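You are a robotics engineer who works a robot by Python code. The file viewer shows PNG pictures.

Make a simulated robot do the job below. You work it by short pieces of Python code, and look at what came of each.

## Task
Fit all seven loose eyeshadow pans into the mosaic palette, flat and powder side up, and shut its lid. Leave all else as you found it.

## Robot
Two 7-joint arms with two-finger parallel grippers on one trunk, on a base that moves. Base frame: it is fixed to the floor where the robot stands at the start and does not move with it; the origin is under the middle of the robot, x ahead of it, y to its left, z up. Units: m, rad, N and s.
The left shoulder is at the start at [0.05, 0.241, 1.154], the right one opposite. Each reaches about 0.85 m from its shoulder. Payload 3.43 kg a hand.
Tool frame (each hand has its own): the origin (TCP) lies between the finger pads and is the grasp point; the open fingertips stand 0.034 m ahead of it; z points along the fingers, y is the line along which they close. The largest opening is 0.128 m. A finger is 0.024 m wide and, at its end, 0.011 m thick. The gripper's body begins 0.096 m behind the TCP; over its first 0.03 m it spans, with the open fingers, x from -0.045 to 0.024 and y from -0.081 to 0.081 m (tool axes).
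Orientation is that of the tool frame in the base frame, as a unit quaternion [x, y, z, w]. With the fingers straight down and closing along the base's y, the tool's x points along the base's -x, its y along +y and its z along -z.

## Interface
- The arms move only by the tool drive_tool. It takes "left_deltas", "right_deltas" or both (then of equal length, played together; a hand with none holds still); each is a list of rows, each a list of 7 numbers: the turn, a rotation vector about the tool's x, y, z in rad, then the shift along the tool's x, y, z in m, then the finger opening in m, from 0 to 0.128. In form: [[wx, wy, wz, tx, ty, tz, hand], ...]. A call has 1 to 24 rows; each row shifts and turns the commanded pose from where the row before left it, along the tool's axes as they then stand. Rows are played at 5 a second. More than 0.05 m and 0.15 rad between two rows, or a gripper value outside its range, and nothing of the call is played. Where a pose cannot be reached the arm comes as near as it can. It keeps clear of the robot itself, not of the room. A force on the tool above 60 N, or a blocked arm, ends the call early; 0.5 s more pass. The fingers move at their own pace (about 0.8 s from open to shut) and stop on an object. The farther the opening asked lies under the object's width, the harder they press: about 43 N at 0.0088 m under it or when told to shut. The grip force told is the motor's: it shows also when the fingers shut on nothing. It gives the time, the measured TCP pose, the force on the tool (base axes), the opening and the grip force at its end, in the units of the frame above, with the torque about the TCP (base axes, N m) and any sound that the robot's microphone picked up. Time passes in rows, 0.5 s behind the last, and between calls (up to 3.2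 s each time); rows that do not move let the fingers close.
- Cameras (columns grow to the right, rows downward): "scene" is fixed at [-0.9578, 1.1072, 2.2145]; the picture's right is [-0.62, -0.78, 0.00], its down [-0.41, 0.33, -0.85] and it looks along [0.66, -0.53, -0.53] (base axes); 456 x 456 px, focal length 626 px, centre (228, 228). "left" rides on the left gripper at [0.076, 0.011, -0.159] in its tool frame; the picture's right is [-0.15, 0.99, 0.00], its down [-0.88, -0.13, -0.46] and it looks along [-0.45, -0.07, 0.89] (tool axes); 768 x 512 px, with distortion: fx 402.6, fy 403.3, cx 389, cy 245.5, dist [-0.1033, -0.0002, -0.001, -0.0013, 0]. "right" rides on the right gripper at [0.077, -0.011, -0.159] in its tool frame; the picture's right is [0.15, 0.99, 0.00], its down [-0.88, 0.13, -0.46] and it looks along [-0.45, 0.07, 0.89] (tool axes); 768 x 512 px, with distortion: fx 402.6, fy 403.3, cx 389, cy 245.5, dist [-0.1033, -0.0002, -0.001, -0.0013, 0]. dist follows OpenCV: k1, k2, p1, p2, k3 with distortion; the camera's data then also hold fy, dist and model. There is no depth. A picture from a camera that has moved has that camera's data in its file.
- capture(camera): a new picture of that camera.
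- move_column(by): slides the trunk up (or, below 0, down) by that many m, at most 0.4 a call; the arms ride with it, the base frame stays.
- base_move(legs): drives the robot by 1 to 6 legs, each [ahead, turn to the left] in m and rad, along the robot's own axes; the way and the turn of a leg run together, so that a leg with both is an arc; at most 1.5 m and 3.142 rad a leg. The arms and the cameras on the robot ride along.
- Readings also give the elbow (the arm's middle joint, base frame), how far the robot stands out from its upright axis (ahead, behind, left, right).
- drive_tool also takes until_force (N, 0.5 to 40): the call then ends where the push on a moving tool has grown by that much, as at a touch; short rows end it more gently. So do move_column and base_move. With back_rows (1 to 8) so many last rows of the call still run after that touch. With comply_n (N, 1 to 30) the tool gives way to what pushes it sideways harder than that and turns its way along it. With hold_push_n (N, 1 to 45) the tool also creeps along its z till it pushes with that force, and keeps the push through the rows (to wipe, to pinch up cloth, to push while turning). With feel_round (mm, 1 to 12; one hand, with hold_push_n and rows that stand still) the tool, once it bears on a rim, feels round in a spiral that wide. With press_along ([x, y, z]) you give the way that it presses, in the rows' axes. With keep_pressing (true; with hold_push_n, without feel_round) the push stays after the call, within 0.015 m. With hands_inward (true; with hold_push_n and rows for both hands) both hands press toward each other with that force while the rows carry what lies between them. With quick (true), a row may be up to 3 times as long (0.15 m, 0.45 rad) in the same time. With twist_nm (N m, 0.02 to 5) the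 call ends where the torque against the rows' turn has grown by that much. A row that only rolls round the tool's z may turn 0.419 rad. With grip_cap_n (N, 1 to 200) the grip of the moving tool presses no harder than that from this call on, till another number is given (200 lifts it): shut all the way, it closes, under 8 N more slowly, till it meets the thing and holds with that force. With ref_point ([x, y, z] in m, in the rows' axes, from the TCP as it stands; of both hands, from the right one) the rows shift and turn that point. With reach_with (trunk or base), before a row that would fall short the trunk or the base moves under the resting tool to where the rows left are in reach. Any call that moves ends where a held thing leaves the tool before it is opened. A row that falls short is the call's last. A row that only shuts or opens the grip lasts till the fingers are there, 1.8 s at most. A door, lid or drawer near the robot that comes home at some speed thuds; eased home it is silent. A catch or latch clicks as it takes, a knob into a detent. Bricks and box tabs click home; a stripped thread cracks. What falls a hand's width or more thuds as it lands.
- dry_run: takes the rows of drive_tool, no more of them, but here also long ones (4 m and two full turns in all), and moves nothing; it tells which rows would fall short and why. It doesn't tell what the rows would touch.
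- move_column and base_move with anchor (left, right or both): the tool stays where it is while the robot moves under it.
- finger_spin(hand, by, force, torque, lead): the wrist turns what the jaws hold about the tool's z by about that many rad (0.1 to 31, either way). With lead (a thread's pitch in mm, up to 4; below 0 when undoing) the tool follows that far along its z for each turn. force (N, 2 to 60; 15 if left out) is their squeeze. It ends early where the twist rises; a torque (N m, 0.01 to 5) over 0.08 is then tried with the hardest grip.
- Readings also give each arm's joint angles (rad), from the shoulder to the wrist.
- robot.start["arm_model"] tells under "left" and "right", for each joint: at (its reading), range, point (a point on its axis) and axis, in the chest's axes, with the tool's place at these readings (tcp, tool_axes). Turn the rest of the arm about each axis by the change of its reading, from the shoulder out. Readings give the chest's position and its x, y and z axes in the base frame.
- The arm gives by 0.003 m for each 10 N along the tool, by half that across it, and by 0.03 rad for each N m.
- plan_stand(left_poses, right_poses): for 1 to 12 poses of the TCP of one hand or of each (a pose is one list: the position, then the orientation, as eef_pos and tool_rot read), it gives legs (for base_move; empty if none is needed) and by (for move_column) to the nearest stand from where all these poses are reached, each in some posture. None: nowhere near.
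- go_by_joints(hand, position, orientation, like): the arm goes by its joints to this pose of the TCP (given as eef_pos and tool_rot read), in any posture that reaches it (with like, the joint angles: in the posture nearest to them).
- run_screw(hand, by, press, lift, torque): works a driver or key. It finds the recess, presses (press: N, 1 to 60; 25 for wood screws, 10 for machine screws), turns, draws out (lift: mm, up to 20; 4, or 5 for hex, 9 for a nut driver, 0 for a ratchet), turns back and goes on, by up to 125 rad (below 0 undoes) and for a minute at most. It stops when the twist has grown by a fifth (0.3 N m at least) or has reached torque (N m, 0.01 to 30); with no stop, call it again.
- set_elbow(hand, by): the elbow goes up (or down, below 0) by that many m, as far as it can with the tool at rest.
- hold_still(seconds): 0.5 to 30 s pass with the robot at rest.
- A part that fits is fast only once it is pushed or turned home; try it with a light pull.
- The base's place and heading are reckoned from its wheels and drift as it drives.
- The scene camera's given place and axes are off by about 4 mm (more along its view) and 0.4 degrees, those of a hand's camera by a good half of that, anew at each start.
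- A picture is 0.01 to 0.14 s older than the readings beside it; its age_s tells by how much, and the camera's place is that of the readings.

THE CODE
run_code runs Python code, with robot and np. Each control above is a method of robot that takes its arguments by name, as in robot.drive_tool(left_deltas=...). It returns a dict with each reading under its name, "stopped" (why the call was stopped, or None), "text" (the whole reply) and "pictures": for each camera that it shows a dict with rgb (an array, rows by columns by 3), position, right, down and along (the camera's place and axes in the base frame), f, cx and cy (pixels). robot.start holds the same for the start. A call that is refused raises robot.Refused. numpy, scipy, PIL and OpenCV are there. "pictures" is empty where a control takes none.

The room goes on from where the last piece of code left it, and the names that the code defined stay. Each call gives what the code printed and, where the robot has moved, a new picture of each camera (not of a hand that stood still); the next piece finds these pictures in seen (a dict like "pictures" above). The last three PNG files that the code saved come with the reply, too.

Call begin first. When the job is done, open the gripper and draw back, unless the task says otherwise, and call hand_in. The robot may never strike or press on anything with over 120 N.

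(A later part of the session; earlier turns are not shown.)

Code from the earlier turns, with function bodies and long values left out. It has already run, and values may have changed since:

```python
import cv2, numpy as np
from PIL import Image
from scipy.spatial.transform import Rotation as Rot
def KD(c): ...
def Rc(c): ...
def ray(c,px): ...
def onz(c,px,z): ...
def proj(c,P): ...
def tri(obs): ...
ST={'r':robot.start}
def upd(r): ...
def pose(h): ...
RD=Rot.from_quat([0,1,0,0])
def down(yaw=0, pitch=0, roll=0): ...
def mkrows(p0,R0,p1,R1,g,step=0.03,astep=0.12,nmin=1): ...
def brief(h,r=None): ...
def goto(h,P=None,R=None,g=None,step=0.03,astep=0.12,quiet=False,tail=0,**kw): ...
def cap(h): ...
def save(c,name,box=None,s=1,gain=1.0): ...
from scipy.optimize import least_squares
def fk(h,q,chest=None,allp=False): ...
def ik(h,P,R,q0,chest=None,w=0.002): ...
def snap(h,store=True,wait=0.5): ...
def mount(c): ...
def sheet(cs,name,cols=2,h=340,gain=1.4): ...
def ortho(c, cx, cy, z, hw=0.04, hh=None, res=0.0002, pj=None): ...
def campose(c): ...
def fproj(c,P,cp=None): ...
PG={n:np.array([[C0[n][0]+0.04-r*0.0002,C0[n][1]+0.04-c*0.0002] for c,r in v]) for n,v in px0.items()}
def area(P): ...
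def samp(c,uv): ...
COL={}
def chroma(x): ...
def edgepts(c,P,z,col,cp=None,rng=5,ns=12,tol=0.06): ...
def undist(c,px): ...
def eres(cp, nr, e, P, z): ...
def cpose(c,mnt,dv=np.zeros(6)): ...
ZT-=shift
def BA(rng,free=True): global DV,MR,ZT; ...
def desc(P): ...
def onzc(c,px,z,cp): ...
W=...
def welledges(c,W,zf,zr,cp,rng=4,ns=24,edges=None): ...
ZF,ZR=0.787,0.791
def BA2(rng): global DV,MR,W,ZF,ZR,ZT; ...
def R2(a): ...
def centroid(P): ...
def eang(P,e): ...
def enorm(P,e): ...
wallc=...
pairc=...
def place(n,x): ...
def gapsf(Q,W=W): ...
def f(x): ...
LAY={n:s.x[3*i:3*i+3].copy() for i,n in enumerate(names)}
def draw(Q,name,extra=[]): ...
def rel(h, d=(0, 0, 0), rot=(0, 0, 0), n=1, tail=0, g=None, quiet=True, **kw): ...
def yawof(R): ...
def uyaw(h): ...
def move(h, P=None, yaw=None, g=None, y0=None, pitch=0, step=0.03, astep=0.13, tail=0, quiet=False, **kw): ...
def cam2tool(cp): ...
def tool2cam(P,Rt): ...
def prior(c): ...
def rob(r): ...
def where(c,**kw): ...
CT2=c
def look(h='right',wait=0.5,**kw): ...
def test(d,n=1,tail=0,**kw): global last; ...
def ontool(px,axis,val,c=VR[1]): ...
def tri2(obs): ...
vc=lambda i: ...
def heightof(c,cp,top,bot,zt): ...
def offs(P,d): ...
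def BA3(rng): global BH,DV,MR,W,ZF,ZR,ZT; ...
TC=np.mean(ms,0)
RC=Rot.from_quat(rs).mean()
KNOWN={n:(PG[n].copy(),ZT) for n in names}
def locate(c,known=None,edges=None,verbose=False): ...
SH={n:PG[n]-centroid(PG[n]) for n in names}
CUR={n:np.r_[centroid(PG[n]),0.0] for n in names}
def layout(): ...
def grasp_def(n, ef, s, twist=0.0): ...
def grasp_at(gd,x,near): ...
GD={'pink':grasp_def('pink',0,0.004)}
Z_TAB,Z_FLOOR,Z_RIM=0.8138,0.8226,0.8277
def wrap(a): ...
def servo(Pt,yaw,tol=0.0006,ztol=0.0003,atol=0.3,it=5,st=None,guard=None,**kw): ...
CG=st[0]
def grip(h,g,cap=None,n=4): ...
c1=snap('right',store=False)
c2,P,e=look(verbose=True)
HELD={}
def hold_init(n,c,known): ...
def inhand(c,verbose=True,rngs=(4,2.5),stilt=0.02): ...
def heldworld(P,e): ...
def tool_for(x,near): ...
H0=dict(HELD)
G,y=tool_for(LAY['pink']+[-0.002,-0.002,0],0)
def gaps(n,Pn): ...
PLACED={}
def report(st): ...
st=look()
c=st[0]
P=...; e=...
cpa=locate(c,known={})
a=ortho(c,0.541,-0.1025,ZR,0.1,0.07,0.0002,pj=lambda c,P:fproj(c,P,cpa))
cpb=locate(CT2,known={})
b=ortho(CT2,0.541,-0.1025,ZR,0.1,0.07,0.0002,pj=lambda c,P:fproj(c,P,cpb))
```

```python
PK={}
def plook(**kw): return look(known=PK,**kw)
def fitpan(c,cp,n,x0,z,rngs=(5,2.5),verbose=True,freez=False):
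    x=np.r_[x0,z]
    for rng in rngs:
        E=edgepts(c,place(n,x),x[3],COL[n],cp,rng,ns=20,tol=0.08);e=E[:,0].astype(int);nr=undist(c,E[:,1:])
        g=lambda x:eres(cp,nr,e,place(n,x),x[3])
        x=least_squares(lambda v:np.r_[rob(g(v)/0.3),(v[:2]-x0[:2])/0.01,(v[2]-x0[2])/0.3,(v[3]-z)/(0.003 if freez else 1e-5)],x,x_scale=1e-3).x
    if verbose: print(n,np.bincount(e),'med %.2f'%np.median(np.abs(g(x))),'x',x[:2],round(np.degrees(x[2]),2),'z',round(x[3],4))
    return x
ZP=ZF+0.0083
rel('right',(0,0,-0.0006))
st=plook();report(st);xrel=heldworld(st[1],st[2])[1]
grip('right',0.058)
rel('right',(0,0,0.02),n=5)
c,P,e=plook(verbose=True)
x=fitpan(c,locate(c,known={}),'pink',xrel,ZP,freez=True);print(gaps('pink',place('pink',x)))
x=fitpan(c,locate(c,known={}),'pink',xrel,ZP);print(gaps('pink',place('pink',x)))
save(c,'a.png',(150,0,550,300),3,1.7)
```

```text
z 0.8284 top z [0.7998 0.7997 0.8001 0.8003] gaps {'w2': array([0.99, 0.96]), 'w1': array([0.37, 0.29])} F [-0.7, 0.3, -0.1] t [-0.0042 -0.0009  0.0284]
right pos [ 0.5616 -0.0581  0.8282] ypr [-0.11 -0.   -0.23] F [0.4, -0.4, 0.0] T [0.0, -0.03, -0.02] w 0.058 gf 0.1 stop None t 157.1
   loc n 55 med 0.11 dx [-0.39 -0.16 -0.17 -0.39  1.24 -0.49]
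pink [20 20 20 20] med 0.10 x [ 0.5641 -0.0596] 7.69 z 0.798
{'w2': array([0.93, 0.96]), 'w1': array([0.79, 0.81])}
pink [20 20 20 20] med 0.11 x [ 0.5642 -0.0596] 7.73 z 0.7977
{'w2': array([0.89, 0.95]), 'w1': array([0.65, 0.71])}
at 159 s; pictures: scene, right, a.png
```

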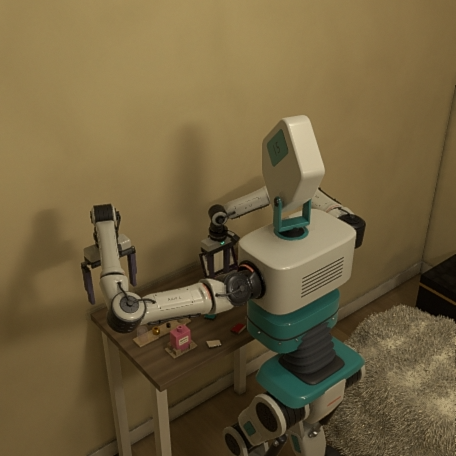

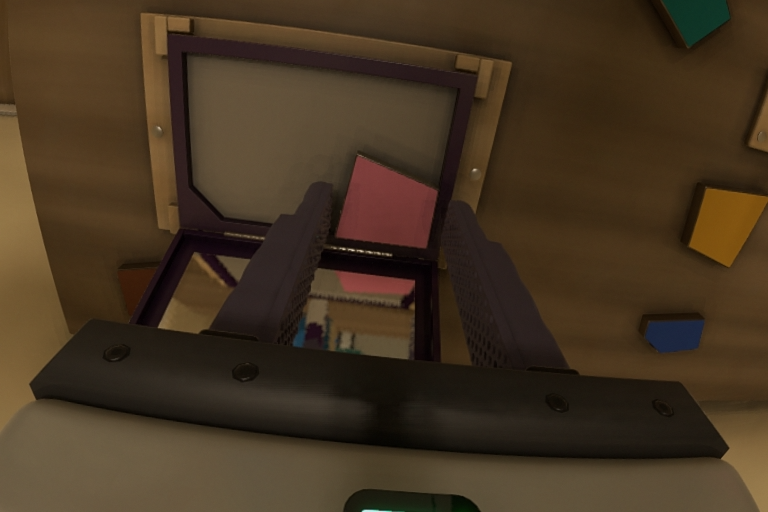

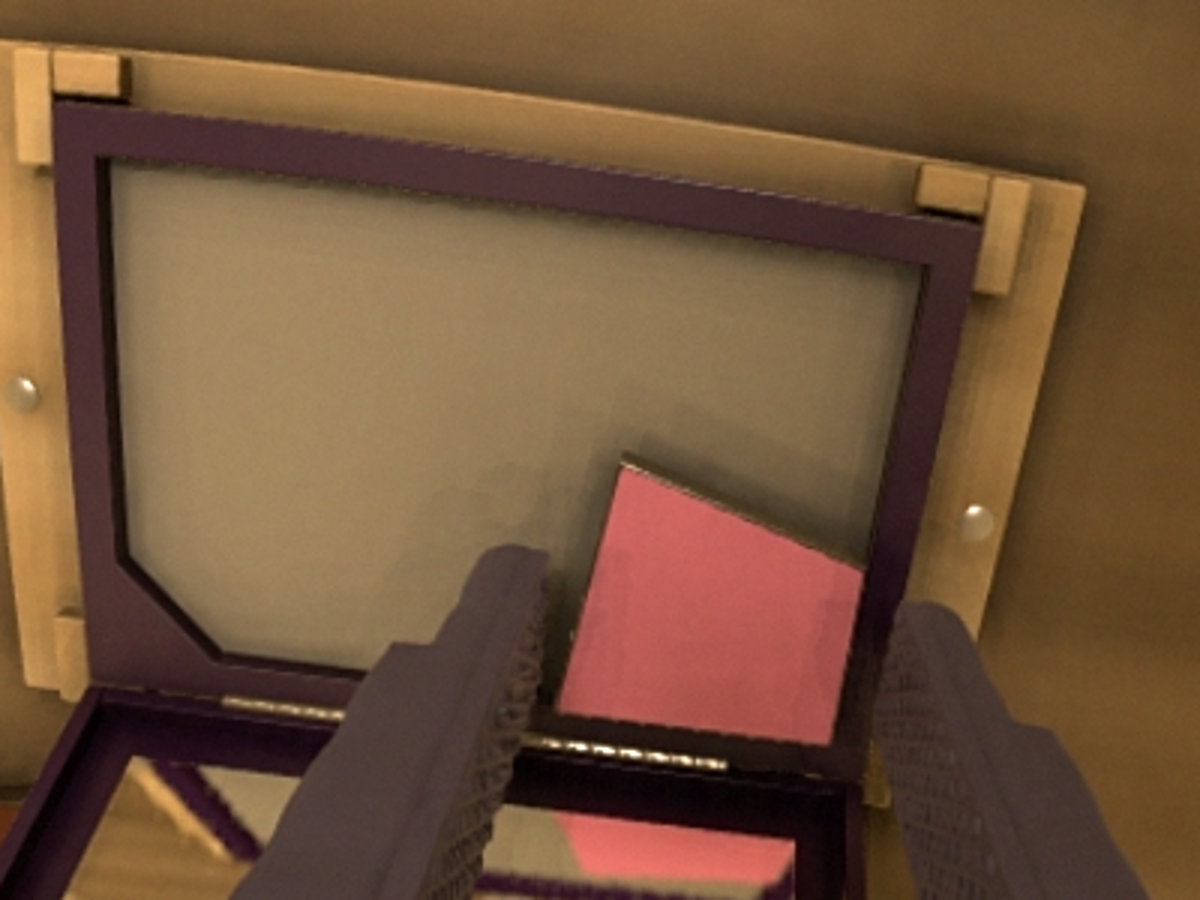

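```python
x=fitpan(c,locate(c,known={}),'pink',xrel,0.7979);XP={'pink':x[:3]};ZP=0.7979
PLACED['pink']=place('pink',x);PK['pink']=(PLACED['pink'],ZP)
GD['brown']=grasp_def('brown',0,-0.015)
G,y=grasp_at(GD['brown'],CUR['brown'],0);print(G,y,GD['brown'],grasp_at(GD['brown'],LAY['brown'],0))
move('right',[0.55,-0.06,0.96],0,quiet=True)
move('right',[0.645,-0.205,0.96],y,g=GD['brown'][2]+0.010,quiet=True)
B1=snap('right',store=False)
r=move('right',[*G,0.95],y,until_force=6,step=0.005)
B2,P,e=look(verbose=True);print(P,e)
```

```text
pink [20 20 20 20] med 0.10 x [ 0.5641 -0.0596] 7.7 z 0.7979
[ 0.668  -0.2066] 12.342031334842602 (array([0.0151, 0.0009]), np.float64(-2.926183570412479), np.float64(0.04702194677744334)) (array([ 0.5341, -0.0562]), np.float64(-0.00545908680589946))
right pos [ 0.6667 -0.2057  0.9478] ypr [12.4   0.1   0.13] F [-0.4, 0.0, -0.2] T [0.01, -0.01, 0.01] w 0.058 gf 0.2 stop None t 163.9
   q [1.73, 0.429, -1.803, 1.031, -1.361, 1.506, -2.782]
   loc n 153 med 0.21 dx [-0.33 -1.06  0.36 -0.96  0.75  0.24]
[ 0.6666 -0.2067  0.947 ] [12.4462  0.1144 -0.069 ]
at 164 s; pictures: scene, right
```

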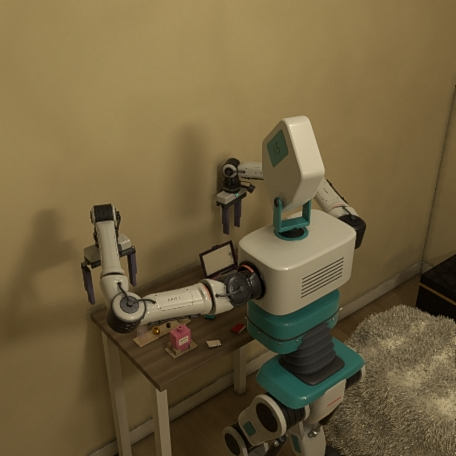

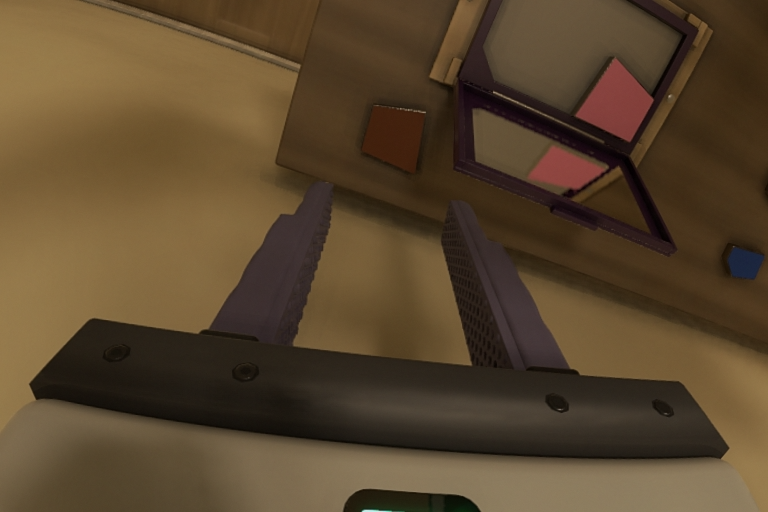

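```python
r=rel('right',(G[0]-P[0],G[1]-P[1],-0.05),n=12,until_force=4,quiet=False)
B3,P,e=look(verbose=True,edges=[]);print(P,e)
if not r['stopped']:
    r=rel('right',(G[0]-P[0],G[1]-P[1],0.845-P[2]),n=12,until_force=4,quiet=False)
    B4,P,e=look(verbose=True,edges=[]);print(P,e)
    save(B4,'a.png',(290,100,520,300),5,2.2)
```

```text
right pos [ 0.6692 -0.2066  0.8981] ypr [12.4   0.11  0.01] F [0.4, -0.1, 0.3] T [-0.03, 0.0, 0.0] w 0.058 gf 0.1 stop None t 167.2
   loc n 48 med 0.29 dx [-0.22 -0.33 -0.02 -1.25  0.91 -0.31]
[ 0.6684 -0.2058  0.8986] [12.4648  0.1297 -0.0957]
right pos [ 0.6681 -0.2085  0.8449] ypr [12.4   0.11  0.01] F [-0.8, 0.1, -0.6] T [0.01, 0.01, 0.02] w 0.058 gf 0.0 stop None t 170.5
   loc n 47 med 0.31 dx [-0.43 -0.23 -0.14 -0.72  1.54 -0.18]
[ 0.6679 -0.2083  0.8445] [12.452   0.1437 -0.0717]
at 171 s; pictures: scene, right, a.png
```

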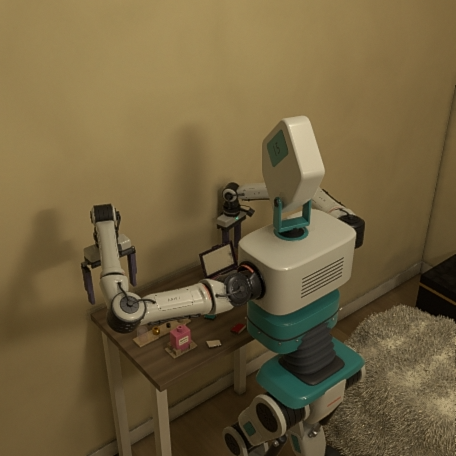

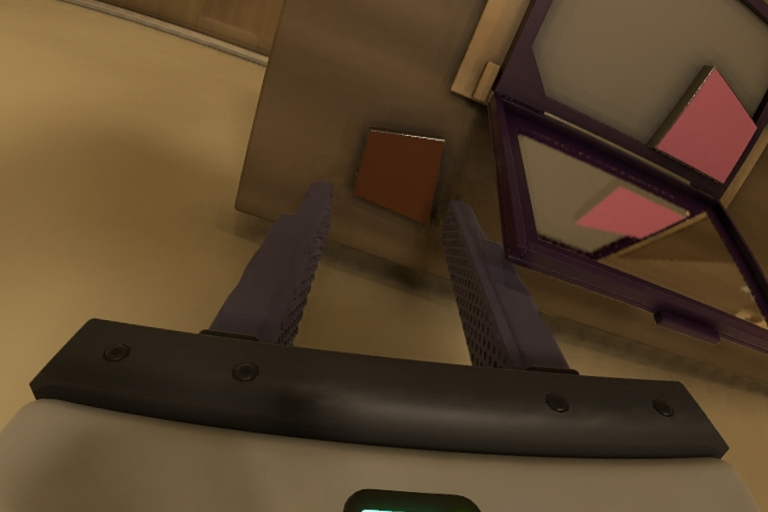

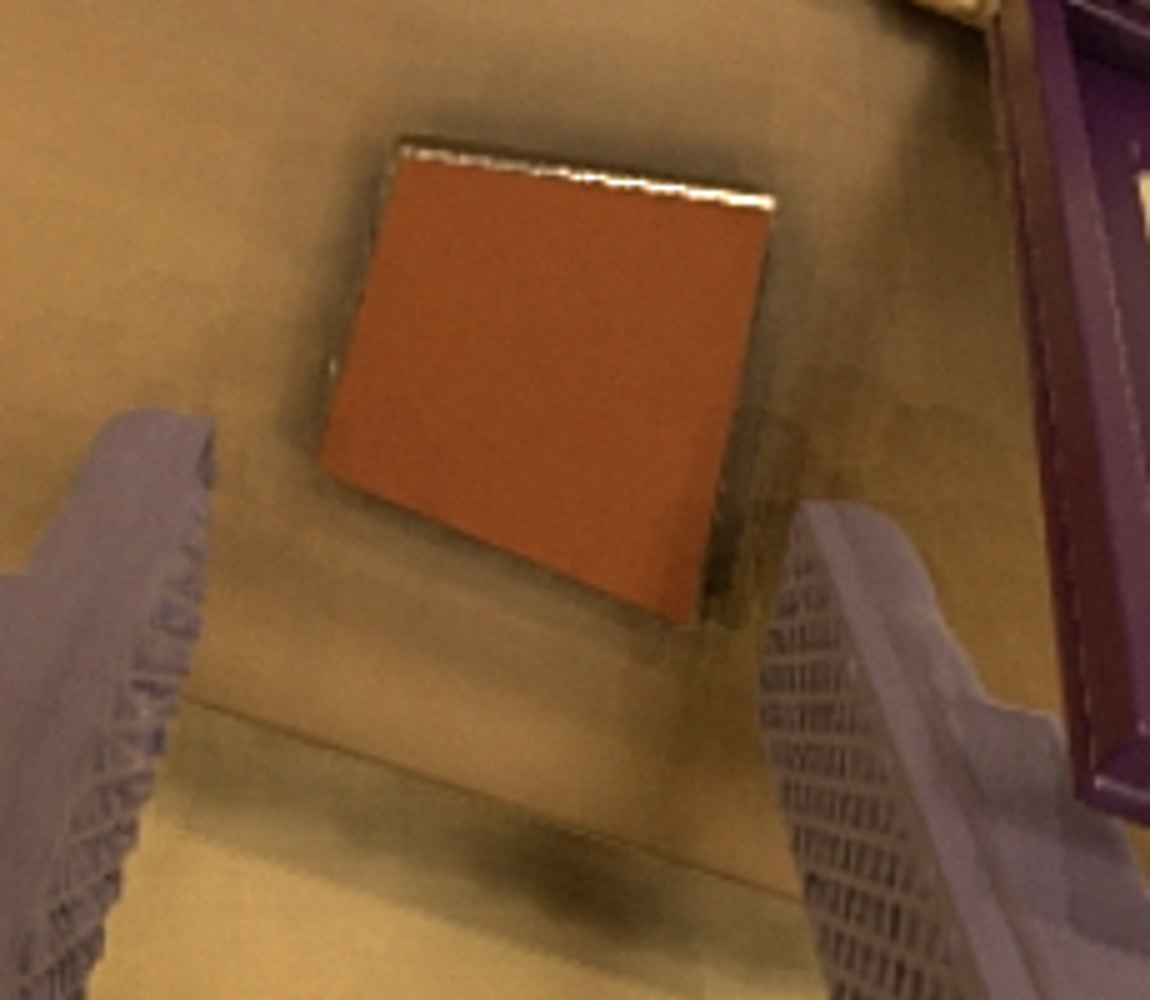

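```python
edgepts0=edgepts
def edgepts(c,P,z,col,cp=None,rng=5,ns=12,tol=0.06):
    if col is not COL['brown']: return edgepts0(c,P,z,col,cp,rng,ns,tol)
    out=[];m=len(P);s=np.arange(-rng-2,rng+2.01,0.25)
    for e in range(m):
        a,b=P[e],P[(e+1)%m];ts=np.linspace(0.12,0.88,ns)
        pts=a+(b-a)*ts[:,None];d=(b-a)/np.linalg.norm(b-a);nrm=np.array([d[1],-d[0]])
        u=fproj(c,np.c_[pts,np.full(ns,z)],cp);u2=fproj(c,np.c_[pts+d*1e-3,np.full(ns,z)],cp);u3=fproj(c,np.c_[pts+nrm*1e-3,np.full(ns,z)],cp)
        t=u2-u;t/=np.linalg.norm(t,axis=1,keepdims=True);nn=np.c_[t[:,1],-t[:,0]];nn*=np.sign(np.sum(nn*(u3-u),1))[:,None]
        uv=u[:,None,:]+s[None,:,None]*nn[:,None,:]
        if not np.isfinite(uv).all() or np.abs(uv).max()>3000: continue
        pr=sum(samp(c,uv+k*t[:,None,:]) for k in (-2,-1,0,1,2))/5
        for k in range(ns):
            if uv[k,:,0].min()<3 or uv[k,:,0].max()>764 or uv[k,:,1].min()<3 or uv[k,:,1].max()>400: continue
            ins=pr[k,:6].mean(0)
            if np.linalg.norm(chroma(ins)-chroma(col))>tol or not 0.5<ins.sum()/col.sum()<1.7: continue
            f=pr[k,:,0]-1.25*pr[k,:,1];fi=f[:6].mean();al=(fi-f)/(fi-2.0)
            j=np.argmax(al>0.5)
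            if j<5: continue
            fr=(0.5-al[j-1])/(al[j]-al[j-1]);out.append((e,*(u[k]+nn[k]*(s[j-1]+fr*0.25))))
    return np.array(out).reshape(-1,3)
def fitshape(views,P0,n,z):
    # views: (c,cp); free vertices, small free shift per view
    P=P0.copy();dv=np.zeros((len(views),2))
    for rng in (4,3):
        obs=[]
        for (c,cp),d in zip(views,dv):
            E=edgepts(c,P+d,z,COL[n],cp,rng,ns=24);obs.append((cp,E[:,0].astype(int),undist(c,E[:,1:])))
        g=lambda x:np.concatenate([eres(cp,nr,e,x[:P.size].reshape(-1,2)+d,z) for (cp,e,nr),d in zip(obs,x[P.size:].reshape(-1,2))])
        x=least_squares(lambda x:np.r_[rob(g(x)/0.3),x[P.size:]/0.0005],np.r_[P.ravel(),dv.ravel()],x_scale=1e-3).x
        P=x[:P.size].reshape(-1,2);dv=x[P.size:].reshape(-1,2)
    print('shape',n,len(g(x)),'med %.2f'%np.median(np.abs(g(x))),*desc(P));return P
for vs in ([B4],[B3],[B1,B2],[B1,B2,B3,B4,B4]):
    Pb=fitshape([(c,prior(c)) for c in vs],PG['brown'],'brown',ZT)
print(Pb-PG['brown'])
PG['brown']=Pb;SH['brown']=Pb-centroid(Pb);CUR['brown']=np.r_[centroid(Pb),0];KNOWN['brown']=(Pb.copy(),ZT);layout()
RIM=0.00055
GD['brown']=grasp_def('brown',0,-0.015);G,y=grasp_at(GD['brown'],CUR['brown'],0);print(G,y)
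st=servo([*G,0.825],y,tol=0.001,ztol=0.001,atol=0.6,guard=4,edges=[])
st=servo([*G,Z_TAB+0.002],y,tol=0.0012,ztol=0.0007,atol=0.6,st=st,guard=4,edges=[]);CG=st[0]
grip('right',0.0,cap=14,n=6)
hold_init('brown',CG,KNOWN);KNOWN.pop('brown')
rel('right',(0,-0.001,0.012),n=4,quiet=False)
c=snap('right',store=False);inhand(c)
```

```text
shape brown 96 med 0.06 L [49.2 39.8 36.6 47.5] ang [73.5 90.7 98.4 97.5] A 1839
shape brown 96 med 0.06 L [49.  39.7 36.4 47.6] ang [73.5 90.6 98.8 97. ] A 1834
shape brown 192 med 0.07 L [48.8 39.5 36.2 47.5] ang [73.3 90.9 98.6 97.2] A 1817
shape brown 480 med 0.09 L [49.  39.7 36.4 47.5] ang [73.5 90.7 98.5 97.3] A 1833
[[0.0012 0.001 ]
 [0.0001 0.0002]
 [0.0013 0.0007]
 [0.0011 0.0008]]
[0.9857 2.9941] 0.3424786565515653
[ 0.669  -0.2058] 12.899168576818255
servo 3 err mm [0.33 0.16 0.47] ypr err [ 0.06  0.08 -0.13] F [0.8, 0.0, 0.3]
servo 1 err mm [ 1.11 -0.16  0.51] ypr err [ 0.06  0.08 -0.1 ] F [0.2, 0.3, 0.1]
right pos [ 0.6689 -0.2055  0.8168] ypr [12.97  0.13 -0.1 ] F [0.3, -0.4, 0.7] T [0.0, 0.03, 0.0] w 0.046 gf 13.0 stop None t 180.3
right pos [ 0.6664 -0.2073  0.8264] ypr [12.97  0.13 -0.1 ] F [-0.2, -0.4, 0.8] T [-0.02, -0.01, -0.02] w 0.046 gf 13.2 stop None t 181.4
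inhand [15 20 20 20] med 0.09 d mm [-0.35 -0.76  0.2 ] deg [ 0.43 -0.2   0.12] t [0.0156 0.0022 0.0273] normal [ 0.0047  0.0053 -1.    ]
at 182 s; pictures: scene, right
```

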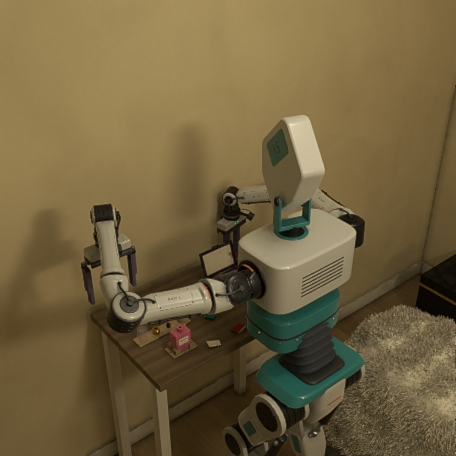

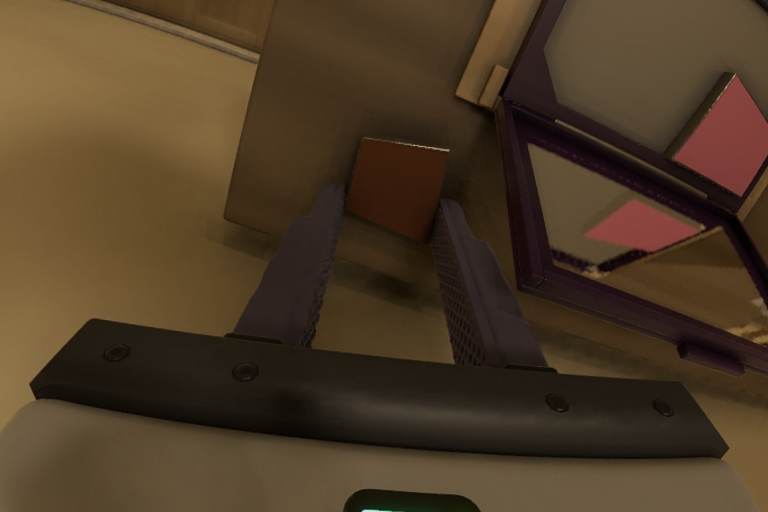

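```python
move('right',[0.664,-0.25,0.84],10,step=0.008,quiet=True)
move('right',[0.46,-0.24,0.85],0,step=0.02,quiet=True)
move('right',[0.45,-0.04,0.85],0,step=0.02,quiet=True)
move('right',[0.45,-0.04,0.825],0,step=0.01,tail=1)
c=snap('right',store=False);inhand(c)
r=rel('right',(0,0,-0.012),n=16,until_force=2.5,quiet=False)
c,P,e=look(edges=[],verbose=True);inhand(c);xrel=heldworld(P,e)[1];print(heldworld(P,e)[0])
grip('right',0.058)
rel('right',(0,0,0.02),n=4)
c=snap('right',store=False);cp=locate(c,edges=[]);x=fitpan(c,cp,'brown',xrel,ZT);CUR['brown']=x[:3];KNOWN['brown']=(place('brown',x),ZT)
```

```text
right pos [ 0.4498 -0.0398  0.8262] ypr [-0.12  0.23 -0.23] F [0.4, -0.2, 0.2] T [0.01, -0.01, 0.0] w 0.046 gf 13.0 stop None t 189.5
   q [1.583, 0.326, -1.894, 1.84, -1.641, 1.265, -1.62]
inhand [ 9 20 19 12] med 0.08 d mm [ 0.03  0.1  -0.03] deg [ 0.08 -0.03 -0.22] t [0.0156 0.0023 0.0272] normal [ 0.0053  0.0067 -1.    ]
right pos [ 0.4501 -0.0405  0.816 ] ypr [-0.12  0.23 -0.23] F [-0.2, 0.1, 0.4] T [0.01, 0.03, 0.01] w 0.046 gf 12.5 stop stopped in row 16 (right hand): the force on the tool changed by as much as was asked; the commanded pose now lies on the row's line, as far along as the tool got t 193.7
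   loc n 69 med 0.12 dx [ 0.23  0.23  0.08  0.09  0.22 -0.15]
inhand [ 9 20 19 12] med 0.05 d mm [ 0.01  0.   -0.05] deg [-0.08  0.17 -0.09] t [0.0156 0.0023 0.0272] normal [ 0.0023  0.0053 -1.    ]
[[ 0.4605 -0.0189  0.7882]
 [ 0.4115 -0.0188  0.7882]
 [ 0.4109 -0.0585  0.7885]
 [ 0.4469 -0.0644  0.7885]]
right pos [ 0.4482 -0.0415  0.8147] ypr [-0.11  0.11 -0.23] F [-0.6, 1.0, -0.4] T [0.04, 0.0, -0.01] w 0.058 gf 0.1 stop None t 196.4
brown [15 20 20 19] med 0.12 x [ 0.433  -0.0395] -12.92 z 0.7893
at 198 s; pictures: scene, right
```

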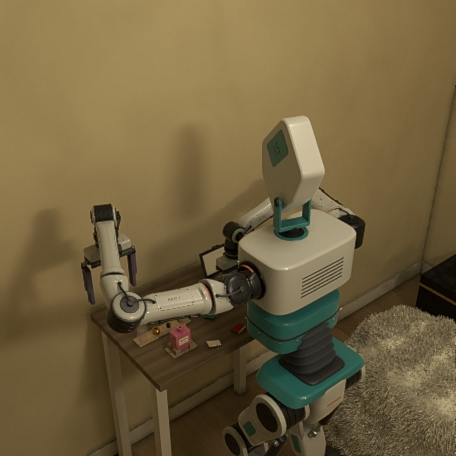

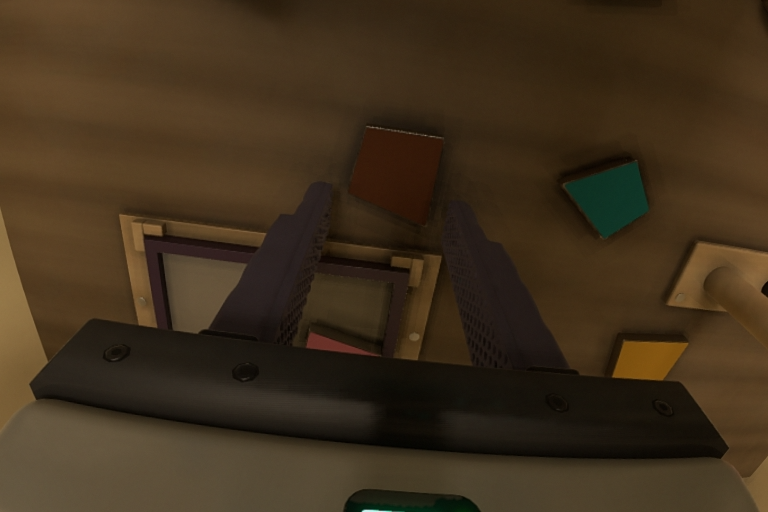

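```python
def tlook(**kw): return look(edges=[],**kw)
def pick(n,near,h=0.0035,clear=0.012,zapp=0.85,cap=14):
    gd=GD[n];G,y=grasp_at(gd,CUR[n],near)
    move('right',[*G,max(zapp,pose('right')[0][2])],y,g=gd[2]+clear,quiet=True)
    move('right',[*G,0.832],y,quiet=True,step=0.02)
    st=tlook();x=fitpan(st[0],locate(st[0],edges=[]),n,CUR[n],ZT);CUR[n]=x[:3];KNOWN[n]=(place(n,x),ZT);G,y=grasp_at(gd,CUR[n],near)
    st=servo([*G,0.825],y,tol=0.0015,ztol=0.001,atol=0.5,st=st,edges=[],it=3)
    st=servo([*G,Z_TAB+h],y,tol=0.0012,ztol=0.00035,atol=0.5,st=st,guard=5,edges=[],it=6)
    hold_init(n,st[0],KNOWN);KNOWN.pop(n)
    grip('right',0.0,cap=cap,n=6)
    rel('right',(0,0,0.025),n=5)
    c=snap('right',store=False);inhand(c,rngs=(6,4,2.5));print('width',ST['r']['right_grip_width'],'expected',gd[2]);return c
GW,GP=0.00055,0.0011
def margins(n,Pn):
    out=[]
    for m,e,w in wallc:
        if m==n: out+=list(-(Pn[[e,(e+1)%len(Pn)],:2]-W[w])@enorm(W,w)-GW)
    for a,e,b,f in pairc:
        if b==n: a,e,b,f=b,f,a,e
        if a==n and b in PLACED:
            # over the shared stretch of the two edges only
            A,B=Pn[e,:2],Pn[(e+1)%len(Pn),:2];Qb=PLACED[b];t=Qb[(f+1)%len(Qb)]-Qb[f];L=np.linalg.norm(t);t=t/L
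            sa,sb=(A-Qb[f])@t,(B-Qb[f])@t
            for s_ in (np.clip(sa,-0.002,L+0.002),np.clip(sb,-0.002,L+0.002)):
                out.append((A+(B-A)*(s_-sa)/(sb-sa)-Qb[f])@enorm(Qb,f)-GP)
    return np.array(out)
from scipy.optimize import minimize
def entry(n,lam=0.004):
    f=lambda v:np.exp(-margins(n,place(n,LAY[n]+v*[1e-3,1e-3,0.02]))/0.0005).sum()+lam*(v[:2]@v[:2])+0.3*v[2]**2
    v=minimize(f,np.zeros(3),method='Nelder-Mead',options=dict(initial_simplex=np.vstack([np.zeros(3),np.eye(3)]))).x
    x=LAY[n]+v*[1e-3,1e-3,0.02];print('entry offset',np.round(v,2),'margins',np.round(margins(n,place(n,x))*1000,2));return x
def state(st,show=True):
    c,P,e=st;inhand(c,verbose=False);Pn,x=heldworld(P,e);m=margins(HELD['n'],Pn)
    if show: print('z %.4f'%P[2],'top',np.round((Pn[:,2]-ZP)*1000,1),'margins',np.round(m*1000,2),'F',ST['r']['right_force'])
    return x,m
def corr(st,xt,near):
    c,P,e=st;G,y=tool_for(xt,near);Rn=Rot.from_euler('ZYX',e,degrees=True)*RD
    return np.r_[G-P[:2],0],(down(y)*Rn.inv()).as_rotvec()
def align(xt,near,z=0.8365,need=0.6,it=7):
    st=plook();best=margins(HELD['n'],place(HELD['n'],xt)).min()
    for k in range(it):
        d,rv=corr(st,xt,near);g=1.0 if k<2 else 0.6
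        if np.degrees(np.abs(rv).max())<0.25: rv=rv*0
        rel('right',d*g+[0,0,z+0.003-st[1][2]],rv*g,n=2)
        rel('right',(0,0,-0.003),n=3,until_force=3)
        st=plook();x,m=state(st)
        if m.min()>need*best and abs(st[1][2]-z)<0.001: break
    return st
GD['brown']=grasp_def('brown',0,0.0)
c=pick('brown',0)
xe=entry('brown');G,y=tool_for(xe,0);print(G,y)
move('right',[*G,0.848],y,quiet=True,step=0.02,tail=1)
st=align(xe,0)
```

```text
brown [ 6 20 20 16] med 0.08 x [ 0.433  -0.0395] -12.85 z 0.7893
servo 1 err mm [ 0.44 -0.22  0.04] ypr err [-0.08  0.36 -0.16] F [-0.2, -0.1, -0.3]
servo 1 err mm [-0.28 -0.18  0.29] ypr err [ 0.41 -0.39 -0.12] F [-0.6, -0.1, 0.7]
right pos [ 0.4334 -0.0422  0.8183] ypr [ 0.34 -0.46 -0.  ] F [-0.1, -0.1, 0.3] T [0.04, -0.03, -0.02] w 0.0455 gf 11.7 stop None t 205.8
inhand [ 0 19 11 12] med 0.08 d mm [-0.15 -0.56 -0.03] deg [ 0.14 -0.21 -1.18] t [-0.0003  0.0019  0.0281] normal [-0.0029  0.0011 -1.    ]
width 0.0455 expected 0.046377618435233484
entry offset [ 0.65 -1.38  0.07] margins [1.13 0.9  1.43 1.83 0.98 1.  ]
[ 0.5193 -0.0569] -0.44910978793976797
z 0.8379 top [11.4 11.4 12.  12.1] margins [ 2.55  2.1   2.9   3.02 -0.53 -0.78] F [0.1, 0.1, -0.2]
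z 0.8358 top [8.9 9.3 9.9 9.7] margins [ 0.55 -0.    2.49  2.49  1.62  1.27] F [0.0, 0.3, -0.4]
z 0.8368 top [ 9.5 10.1 11.  10.7] margins [0.56 0.3  2.58 2.93 1.25 1.23] F [-0.1, -0.3, -0.7]
z 0.8371 top [10.  10.2 11.3 11.3] margins [1.7  1.56 0.36 0.86 0.63 0.75] F [0.3, -0.3, 0.0]
z 0.8362 top [ 8.8  9.1 10.3 10.3] margins [ 2.25  2.04  1.62  2.04 -0.17 -0.13] F [-0.5, 0.2, -0.5]
z 0.8367 top [ 9.2  9.6 11.  10.9] margins [0.35 0.06 1.02 1.33 1.92 1.86] F [0.7, -0.3, 0.0]
z 0.8366 top [ 9.1  9.7 11.  10.8] margins [1.11 0.88 1.47 1.85 1.   1.01] F [0.6, 0.7, -0.3]
at 225 s; pictures: scene, right
```

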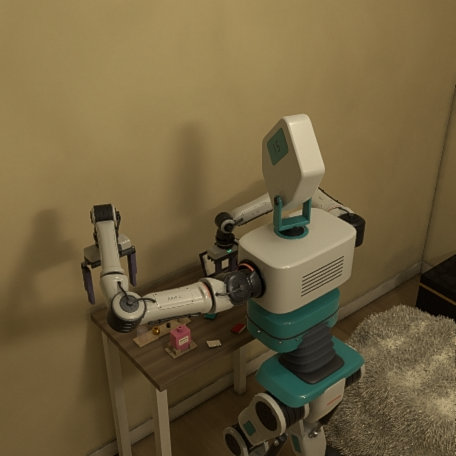

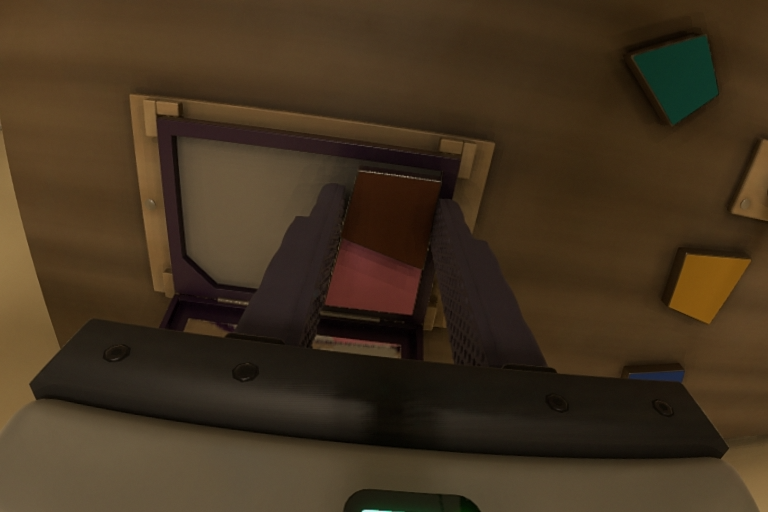

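```python
def flatten(z=None):
    a=(down(0)*HELD['R']).as_euler('ZYX')[0];HELD['R']=down(0).inv()*Rot.from_euler('z',a)
    if z: HELD['t']=np.r_[HELD['t'][:2],z]
flatten(0.0281);inhand(c,stilt=0.005);flatten();HB=dict(HELD)
def state(st,show=True):
    c,P,e=st;Pn,x=heldworld(P,e);m=margins(HELD['n'],Pn)
    if show: print('z %.4f'%P[2],'top',np.round((Pn[:,2]-ZP)*1000,1),'margins',np.round(m*1000,2),'F',ST['r']['right_force'])
    return x,m
state(st)
def overlay(st,name,extra=True,s=6,box=(290,130,500,330),gain=2.0):
    c,P,e=st;cp=tool2cam(P,Rot.from_euler('ZYX',e,degrees=True)*RD)
    im=np.clip(c['rgb'][box[1]:box[3],box[0]:box[2]].astype(float)*gain,0,255).astype(np.uint8);im=cv2.resize(im,None,fx=s,fy=s,interpolation=cv2.INTER_CUBIC)
    def dots(Pn,col):
        m=len(Pn);pts=np.vstack([Pn[i]+(Pn[(i+1)%m]-Pn[i])*np.linspace(0,1,max(3,int(np.linalg.norm(Pn[(i+1)%m]-Pn[i])/0.006)))[:,None] for i in range(m)])
        for u in (fproj(c,pts,cp)-box[:2]+0.5)*s-0.5: cv2.circle(im,(int(round(u[0])),int(round(u[1]))),2,col,-1)
    if HELD.get('n'): dots(heldworld(P,e)[0],(0,255,0))
    dots(np.c_[W,np.full(5,ZR)],(0,255,255))
    for n,Pn in PLACED.items(): dots(np.c_[Pn,np.full(len(Pn),ZP)],(255,255,0))
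    Image.fromarray(im).save(name)
overlay(st,'a.png')
```

```text
inhand [ 0 19 11 12] med 0.08 d mm [0.05 0.05 0.03] deg [ 0.    0.02 -0.45] t [-0.0003  0.0019  0.0281] normal [-0.0003  0.     -1.    ]
z 0.8366 top [10.6 10.4 10.5 10.7] margins [0.9  0.97 1.19 1.96 0.91 1.29] F [0.6, 0.7, -0.3]
at 225 s; pictures: a.png
```

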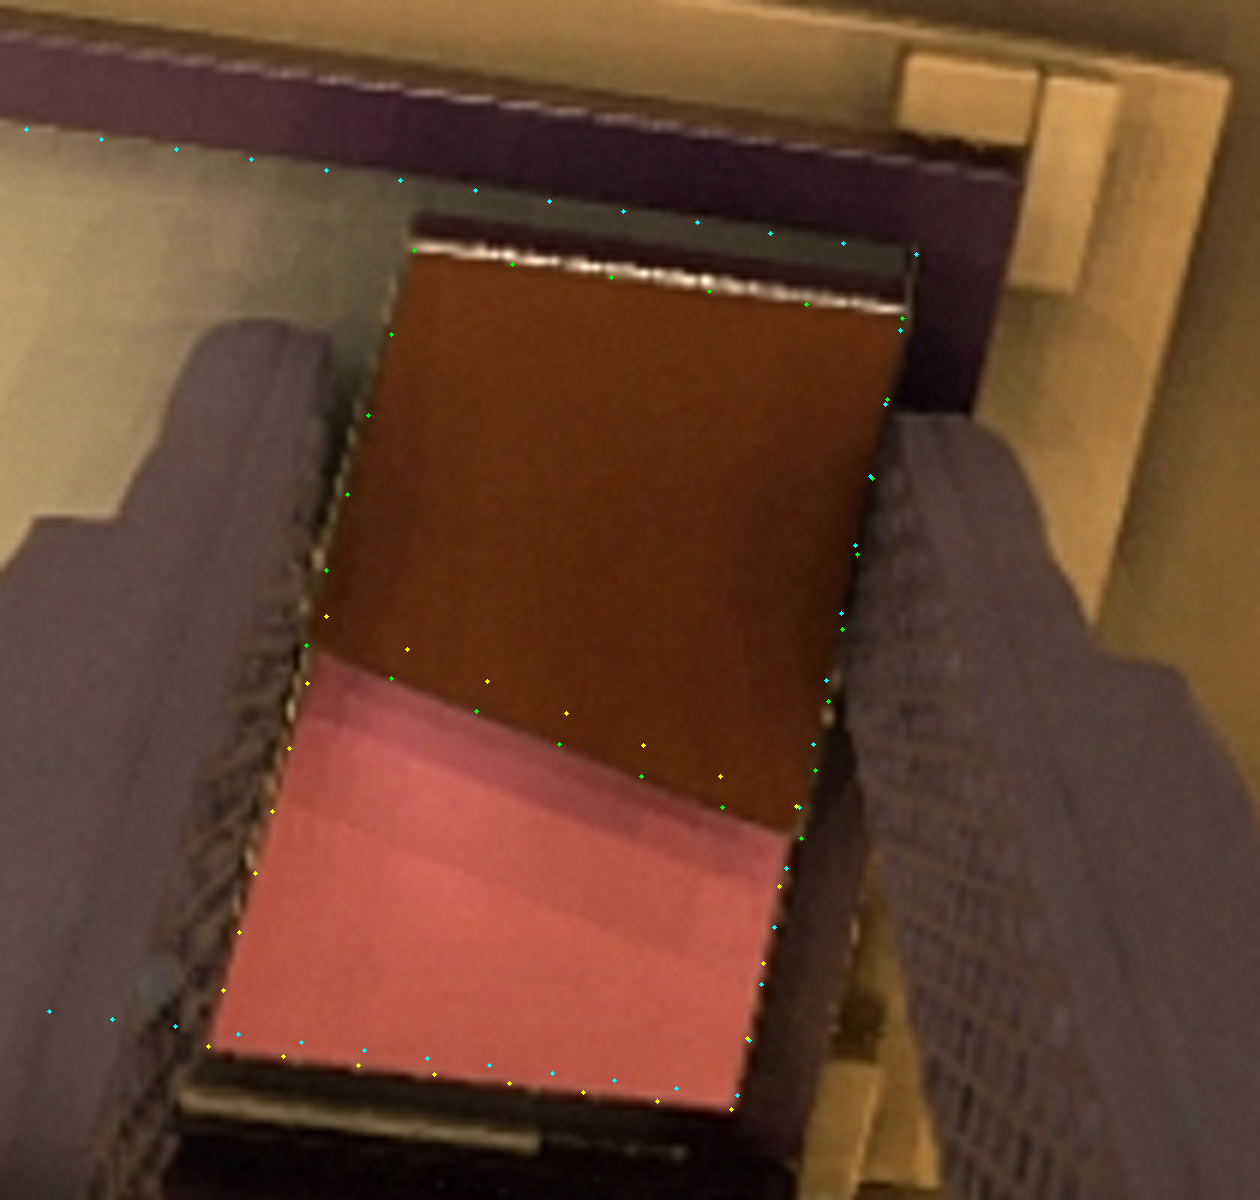

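```python
def lower(st,z,step=0.003,guard=2.5):
    while st[1][2]-z>0.0005:
        d=min(step,st[1][2]-z)
        r=rel('right',(0,0,-d),n=max(2,int(d/0.0006)),until_force=guard);st=plook();state(st)
        if r['stopped']: print('STOP',r['right_force']);break
    return st
st=lower(st,0.8284)
overlay(st,'a.png')
```

```text
z 0.8322 top [6.2 6.1 6.2 6.3] margins [0.98 1.08 1.06 1.85 0.84 1.25] F [-0.4, -0.3, -0.4]
z 0.8307 top [4.7 4.6 4.7 4.8] margins [1.29 1.4  1.13 1.95 0.5  0.93] F [0.0, 0.0, -1.4]
z 0.8283 top [2.3 2.1 2.2 2.4] margins [0.95 1.07 0.65 1.48 0.96 1.39] F [-0.2, 0.0, -0.2]
at 230 s; pictures: scene, right, a.png
```

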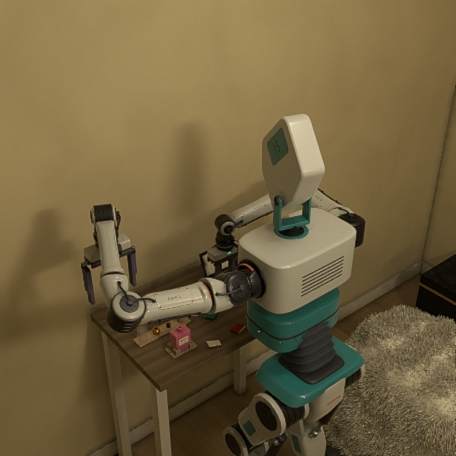

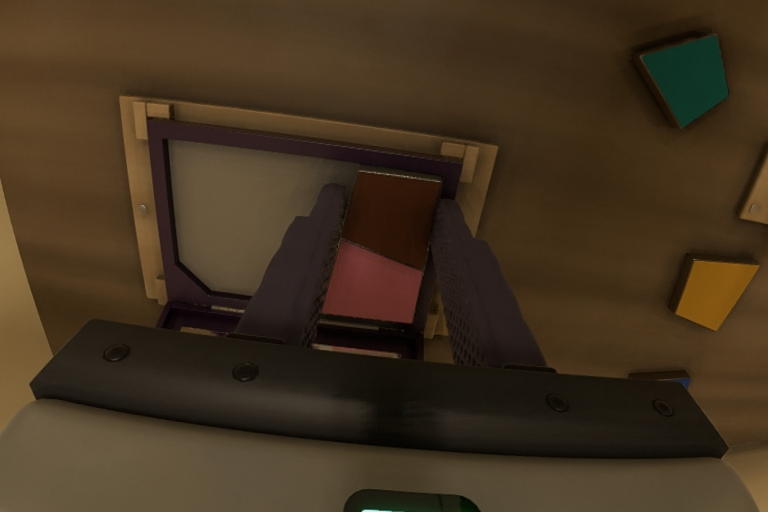

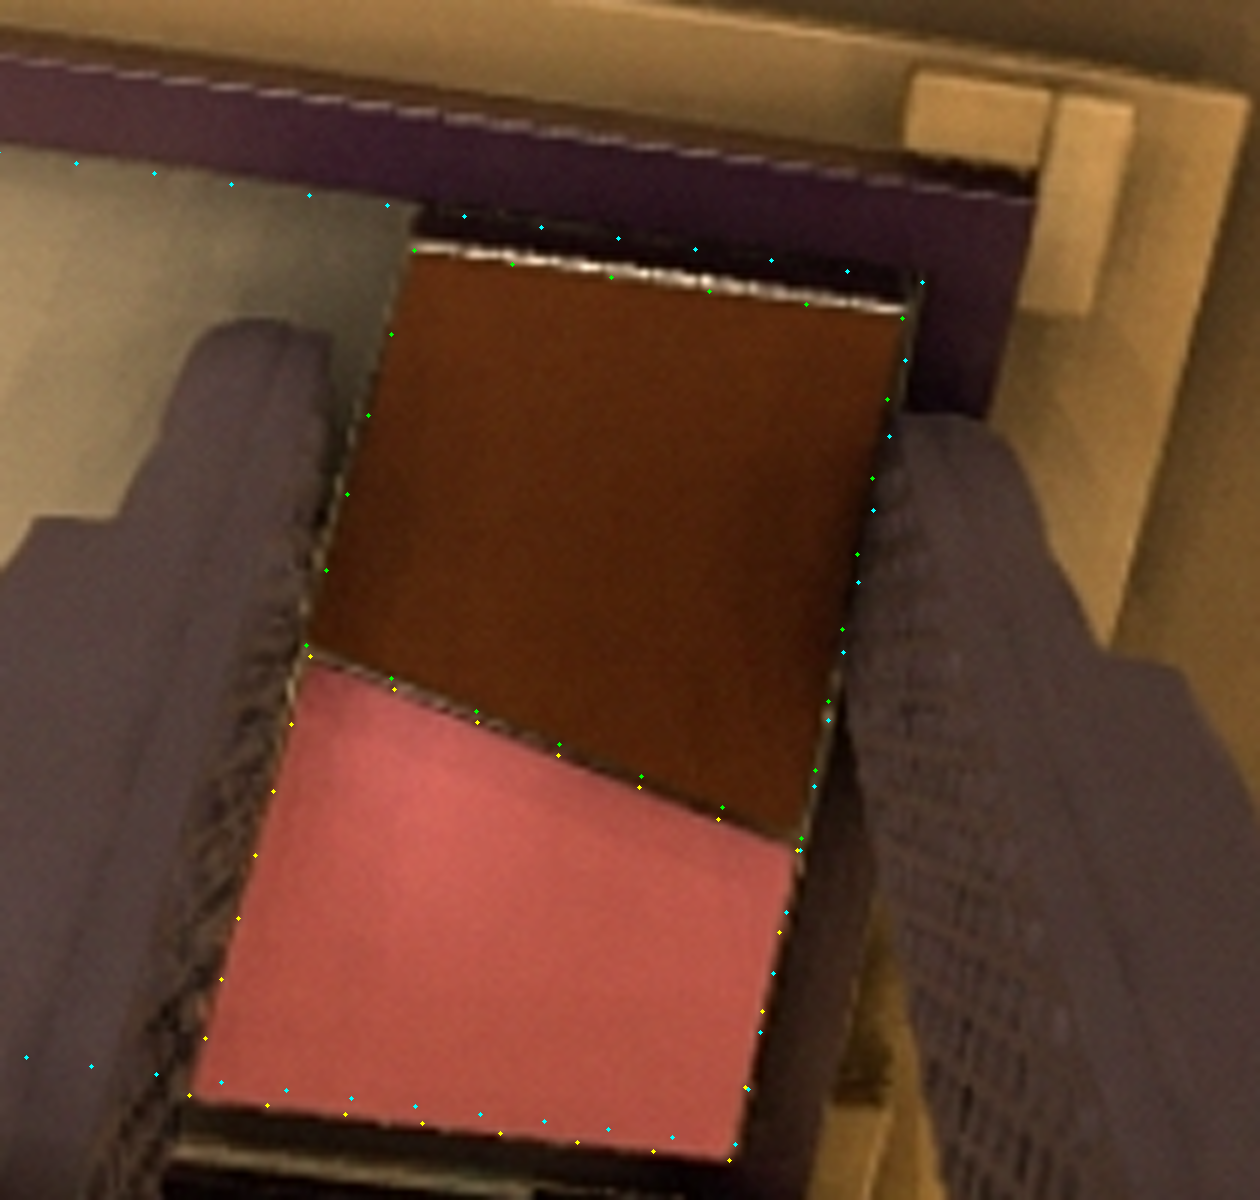

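```python
def release(st,extra=0.007,up=0.022):
    n=HELD['n'];xrel=heldworld(st[1],st[2])[1]
    grip('right',ST['r']['right_grip_width']+extra);HELD['n']=None
    rel('right',(0,0,up),n=6)
    return settle(n,xrel)
def settle(n,x0):
    PK.pop(n,None);PLACED.pop(n,None)
    st=plook(verbose=True);cp=locate(st[0],known=PK)
    fitpan(st[0],cp,n,x0,ZP,freez=True);x=fitpan(st[0],cp,n,x0,ZP)
    print(n,'margins',np.round(margins(n,place(n,x))*1000,2))
    XP[n]=x[:3];PLACED[n]=place(n,x);PK[n]=(PLACED[n],ZP);return st
for k in range(3):
    m=state(st)[1]
    if m[2:4].min()<0.0002: break
    rel('right',(-0.0002,m[2:4].min()+0.0004,0),n=4,until_force=2.5);st=plook()
state(st)
st=release(st);overlay(st,'a.png',box=(260,100,500,300),s=5)
```

```text
z 0.8283 top [2.3 2.1 2.2 2.4] margins [0.95 1.07 0.65 1.48 0.96 1.39] F [-0.2, 0.0, -0.2]
z 0.8282 top [2.3 2.1 2.2 2.3] margins [0.85 0.97 0.55 1.38 1.08 1.52] F [-0.3, 0.1, -1.0]
z 0.8276 top [1.6 1.4 1.5 1.7] margins [ 0.94  1.02 -0.71  0.07  1.39  1.78] F [0.7, -0.7, 0.5]
z 0.8276 top [1.6 1.4 1.5 1.7] margins [ 0.94  1.02 -0.71  0.07  1.39  1.78] F [0.7, -0.7, 0.5]
right pos [ 0.52   -0.0552  0.8276] ypr [-0.11 -0.34 -0.11] F [0.3, 0.5, 0.0] T [0.02, -0.01, -0.02] w 0.0526 gf 0.1 stop None t 235.2
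   loc n 105 med 0.25 dx [-0.6  -0.21 -0.13 -1.65  2.45  1.12]
brown [20 20 20 20] med 0.10 x [ 0.5198 -0.0529] -12.73 z 0.797
brown [20 20 20 20] med 0.15 x [ 0.5195 -0.0529] -12.71 z 0.7979
brown margins [ 1.01  0.68 -0.53 -0.25  1.76  1.66]
at 237 s; pictures: scene, right, a.png
```

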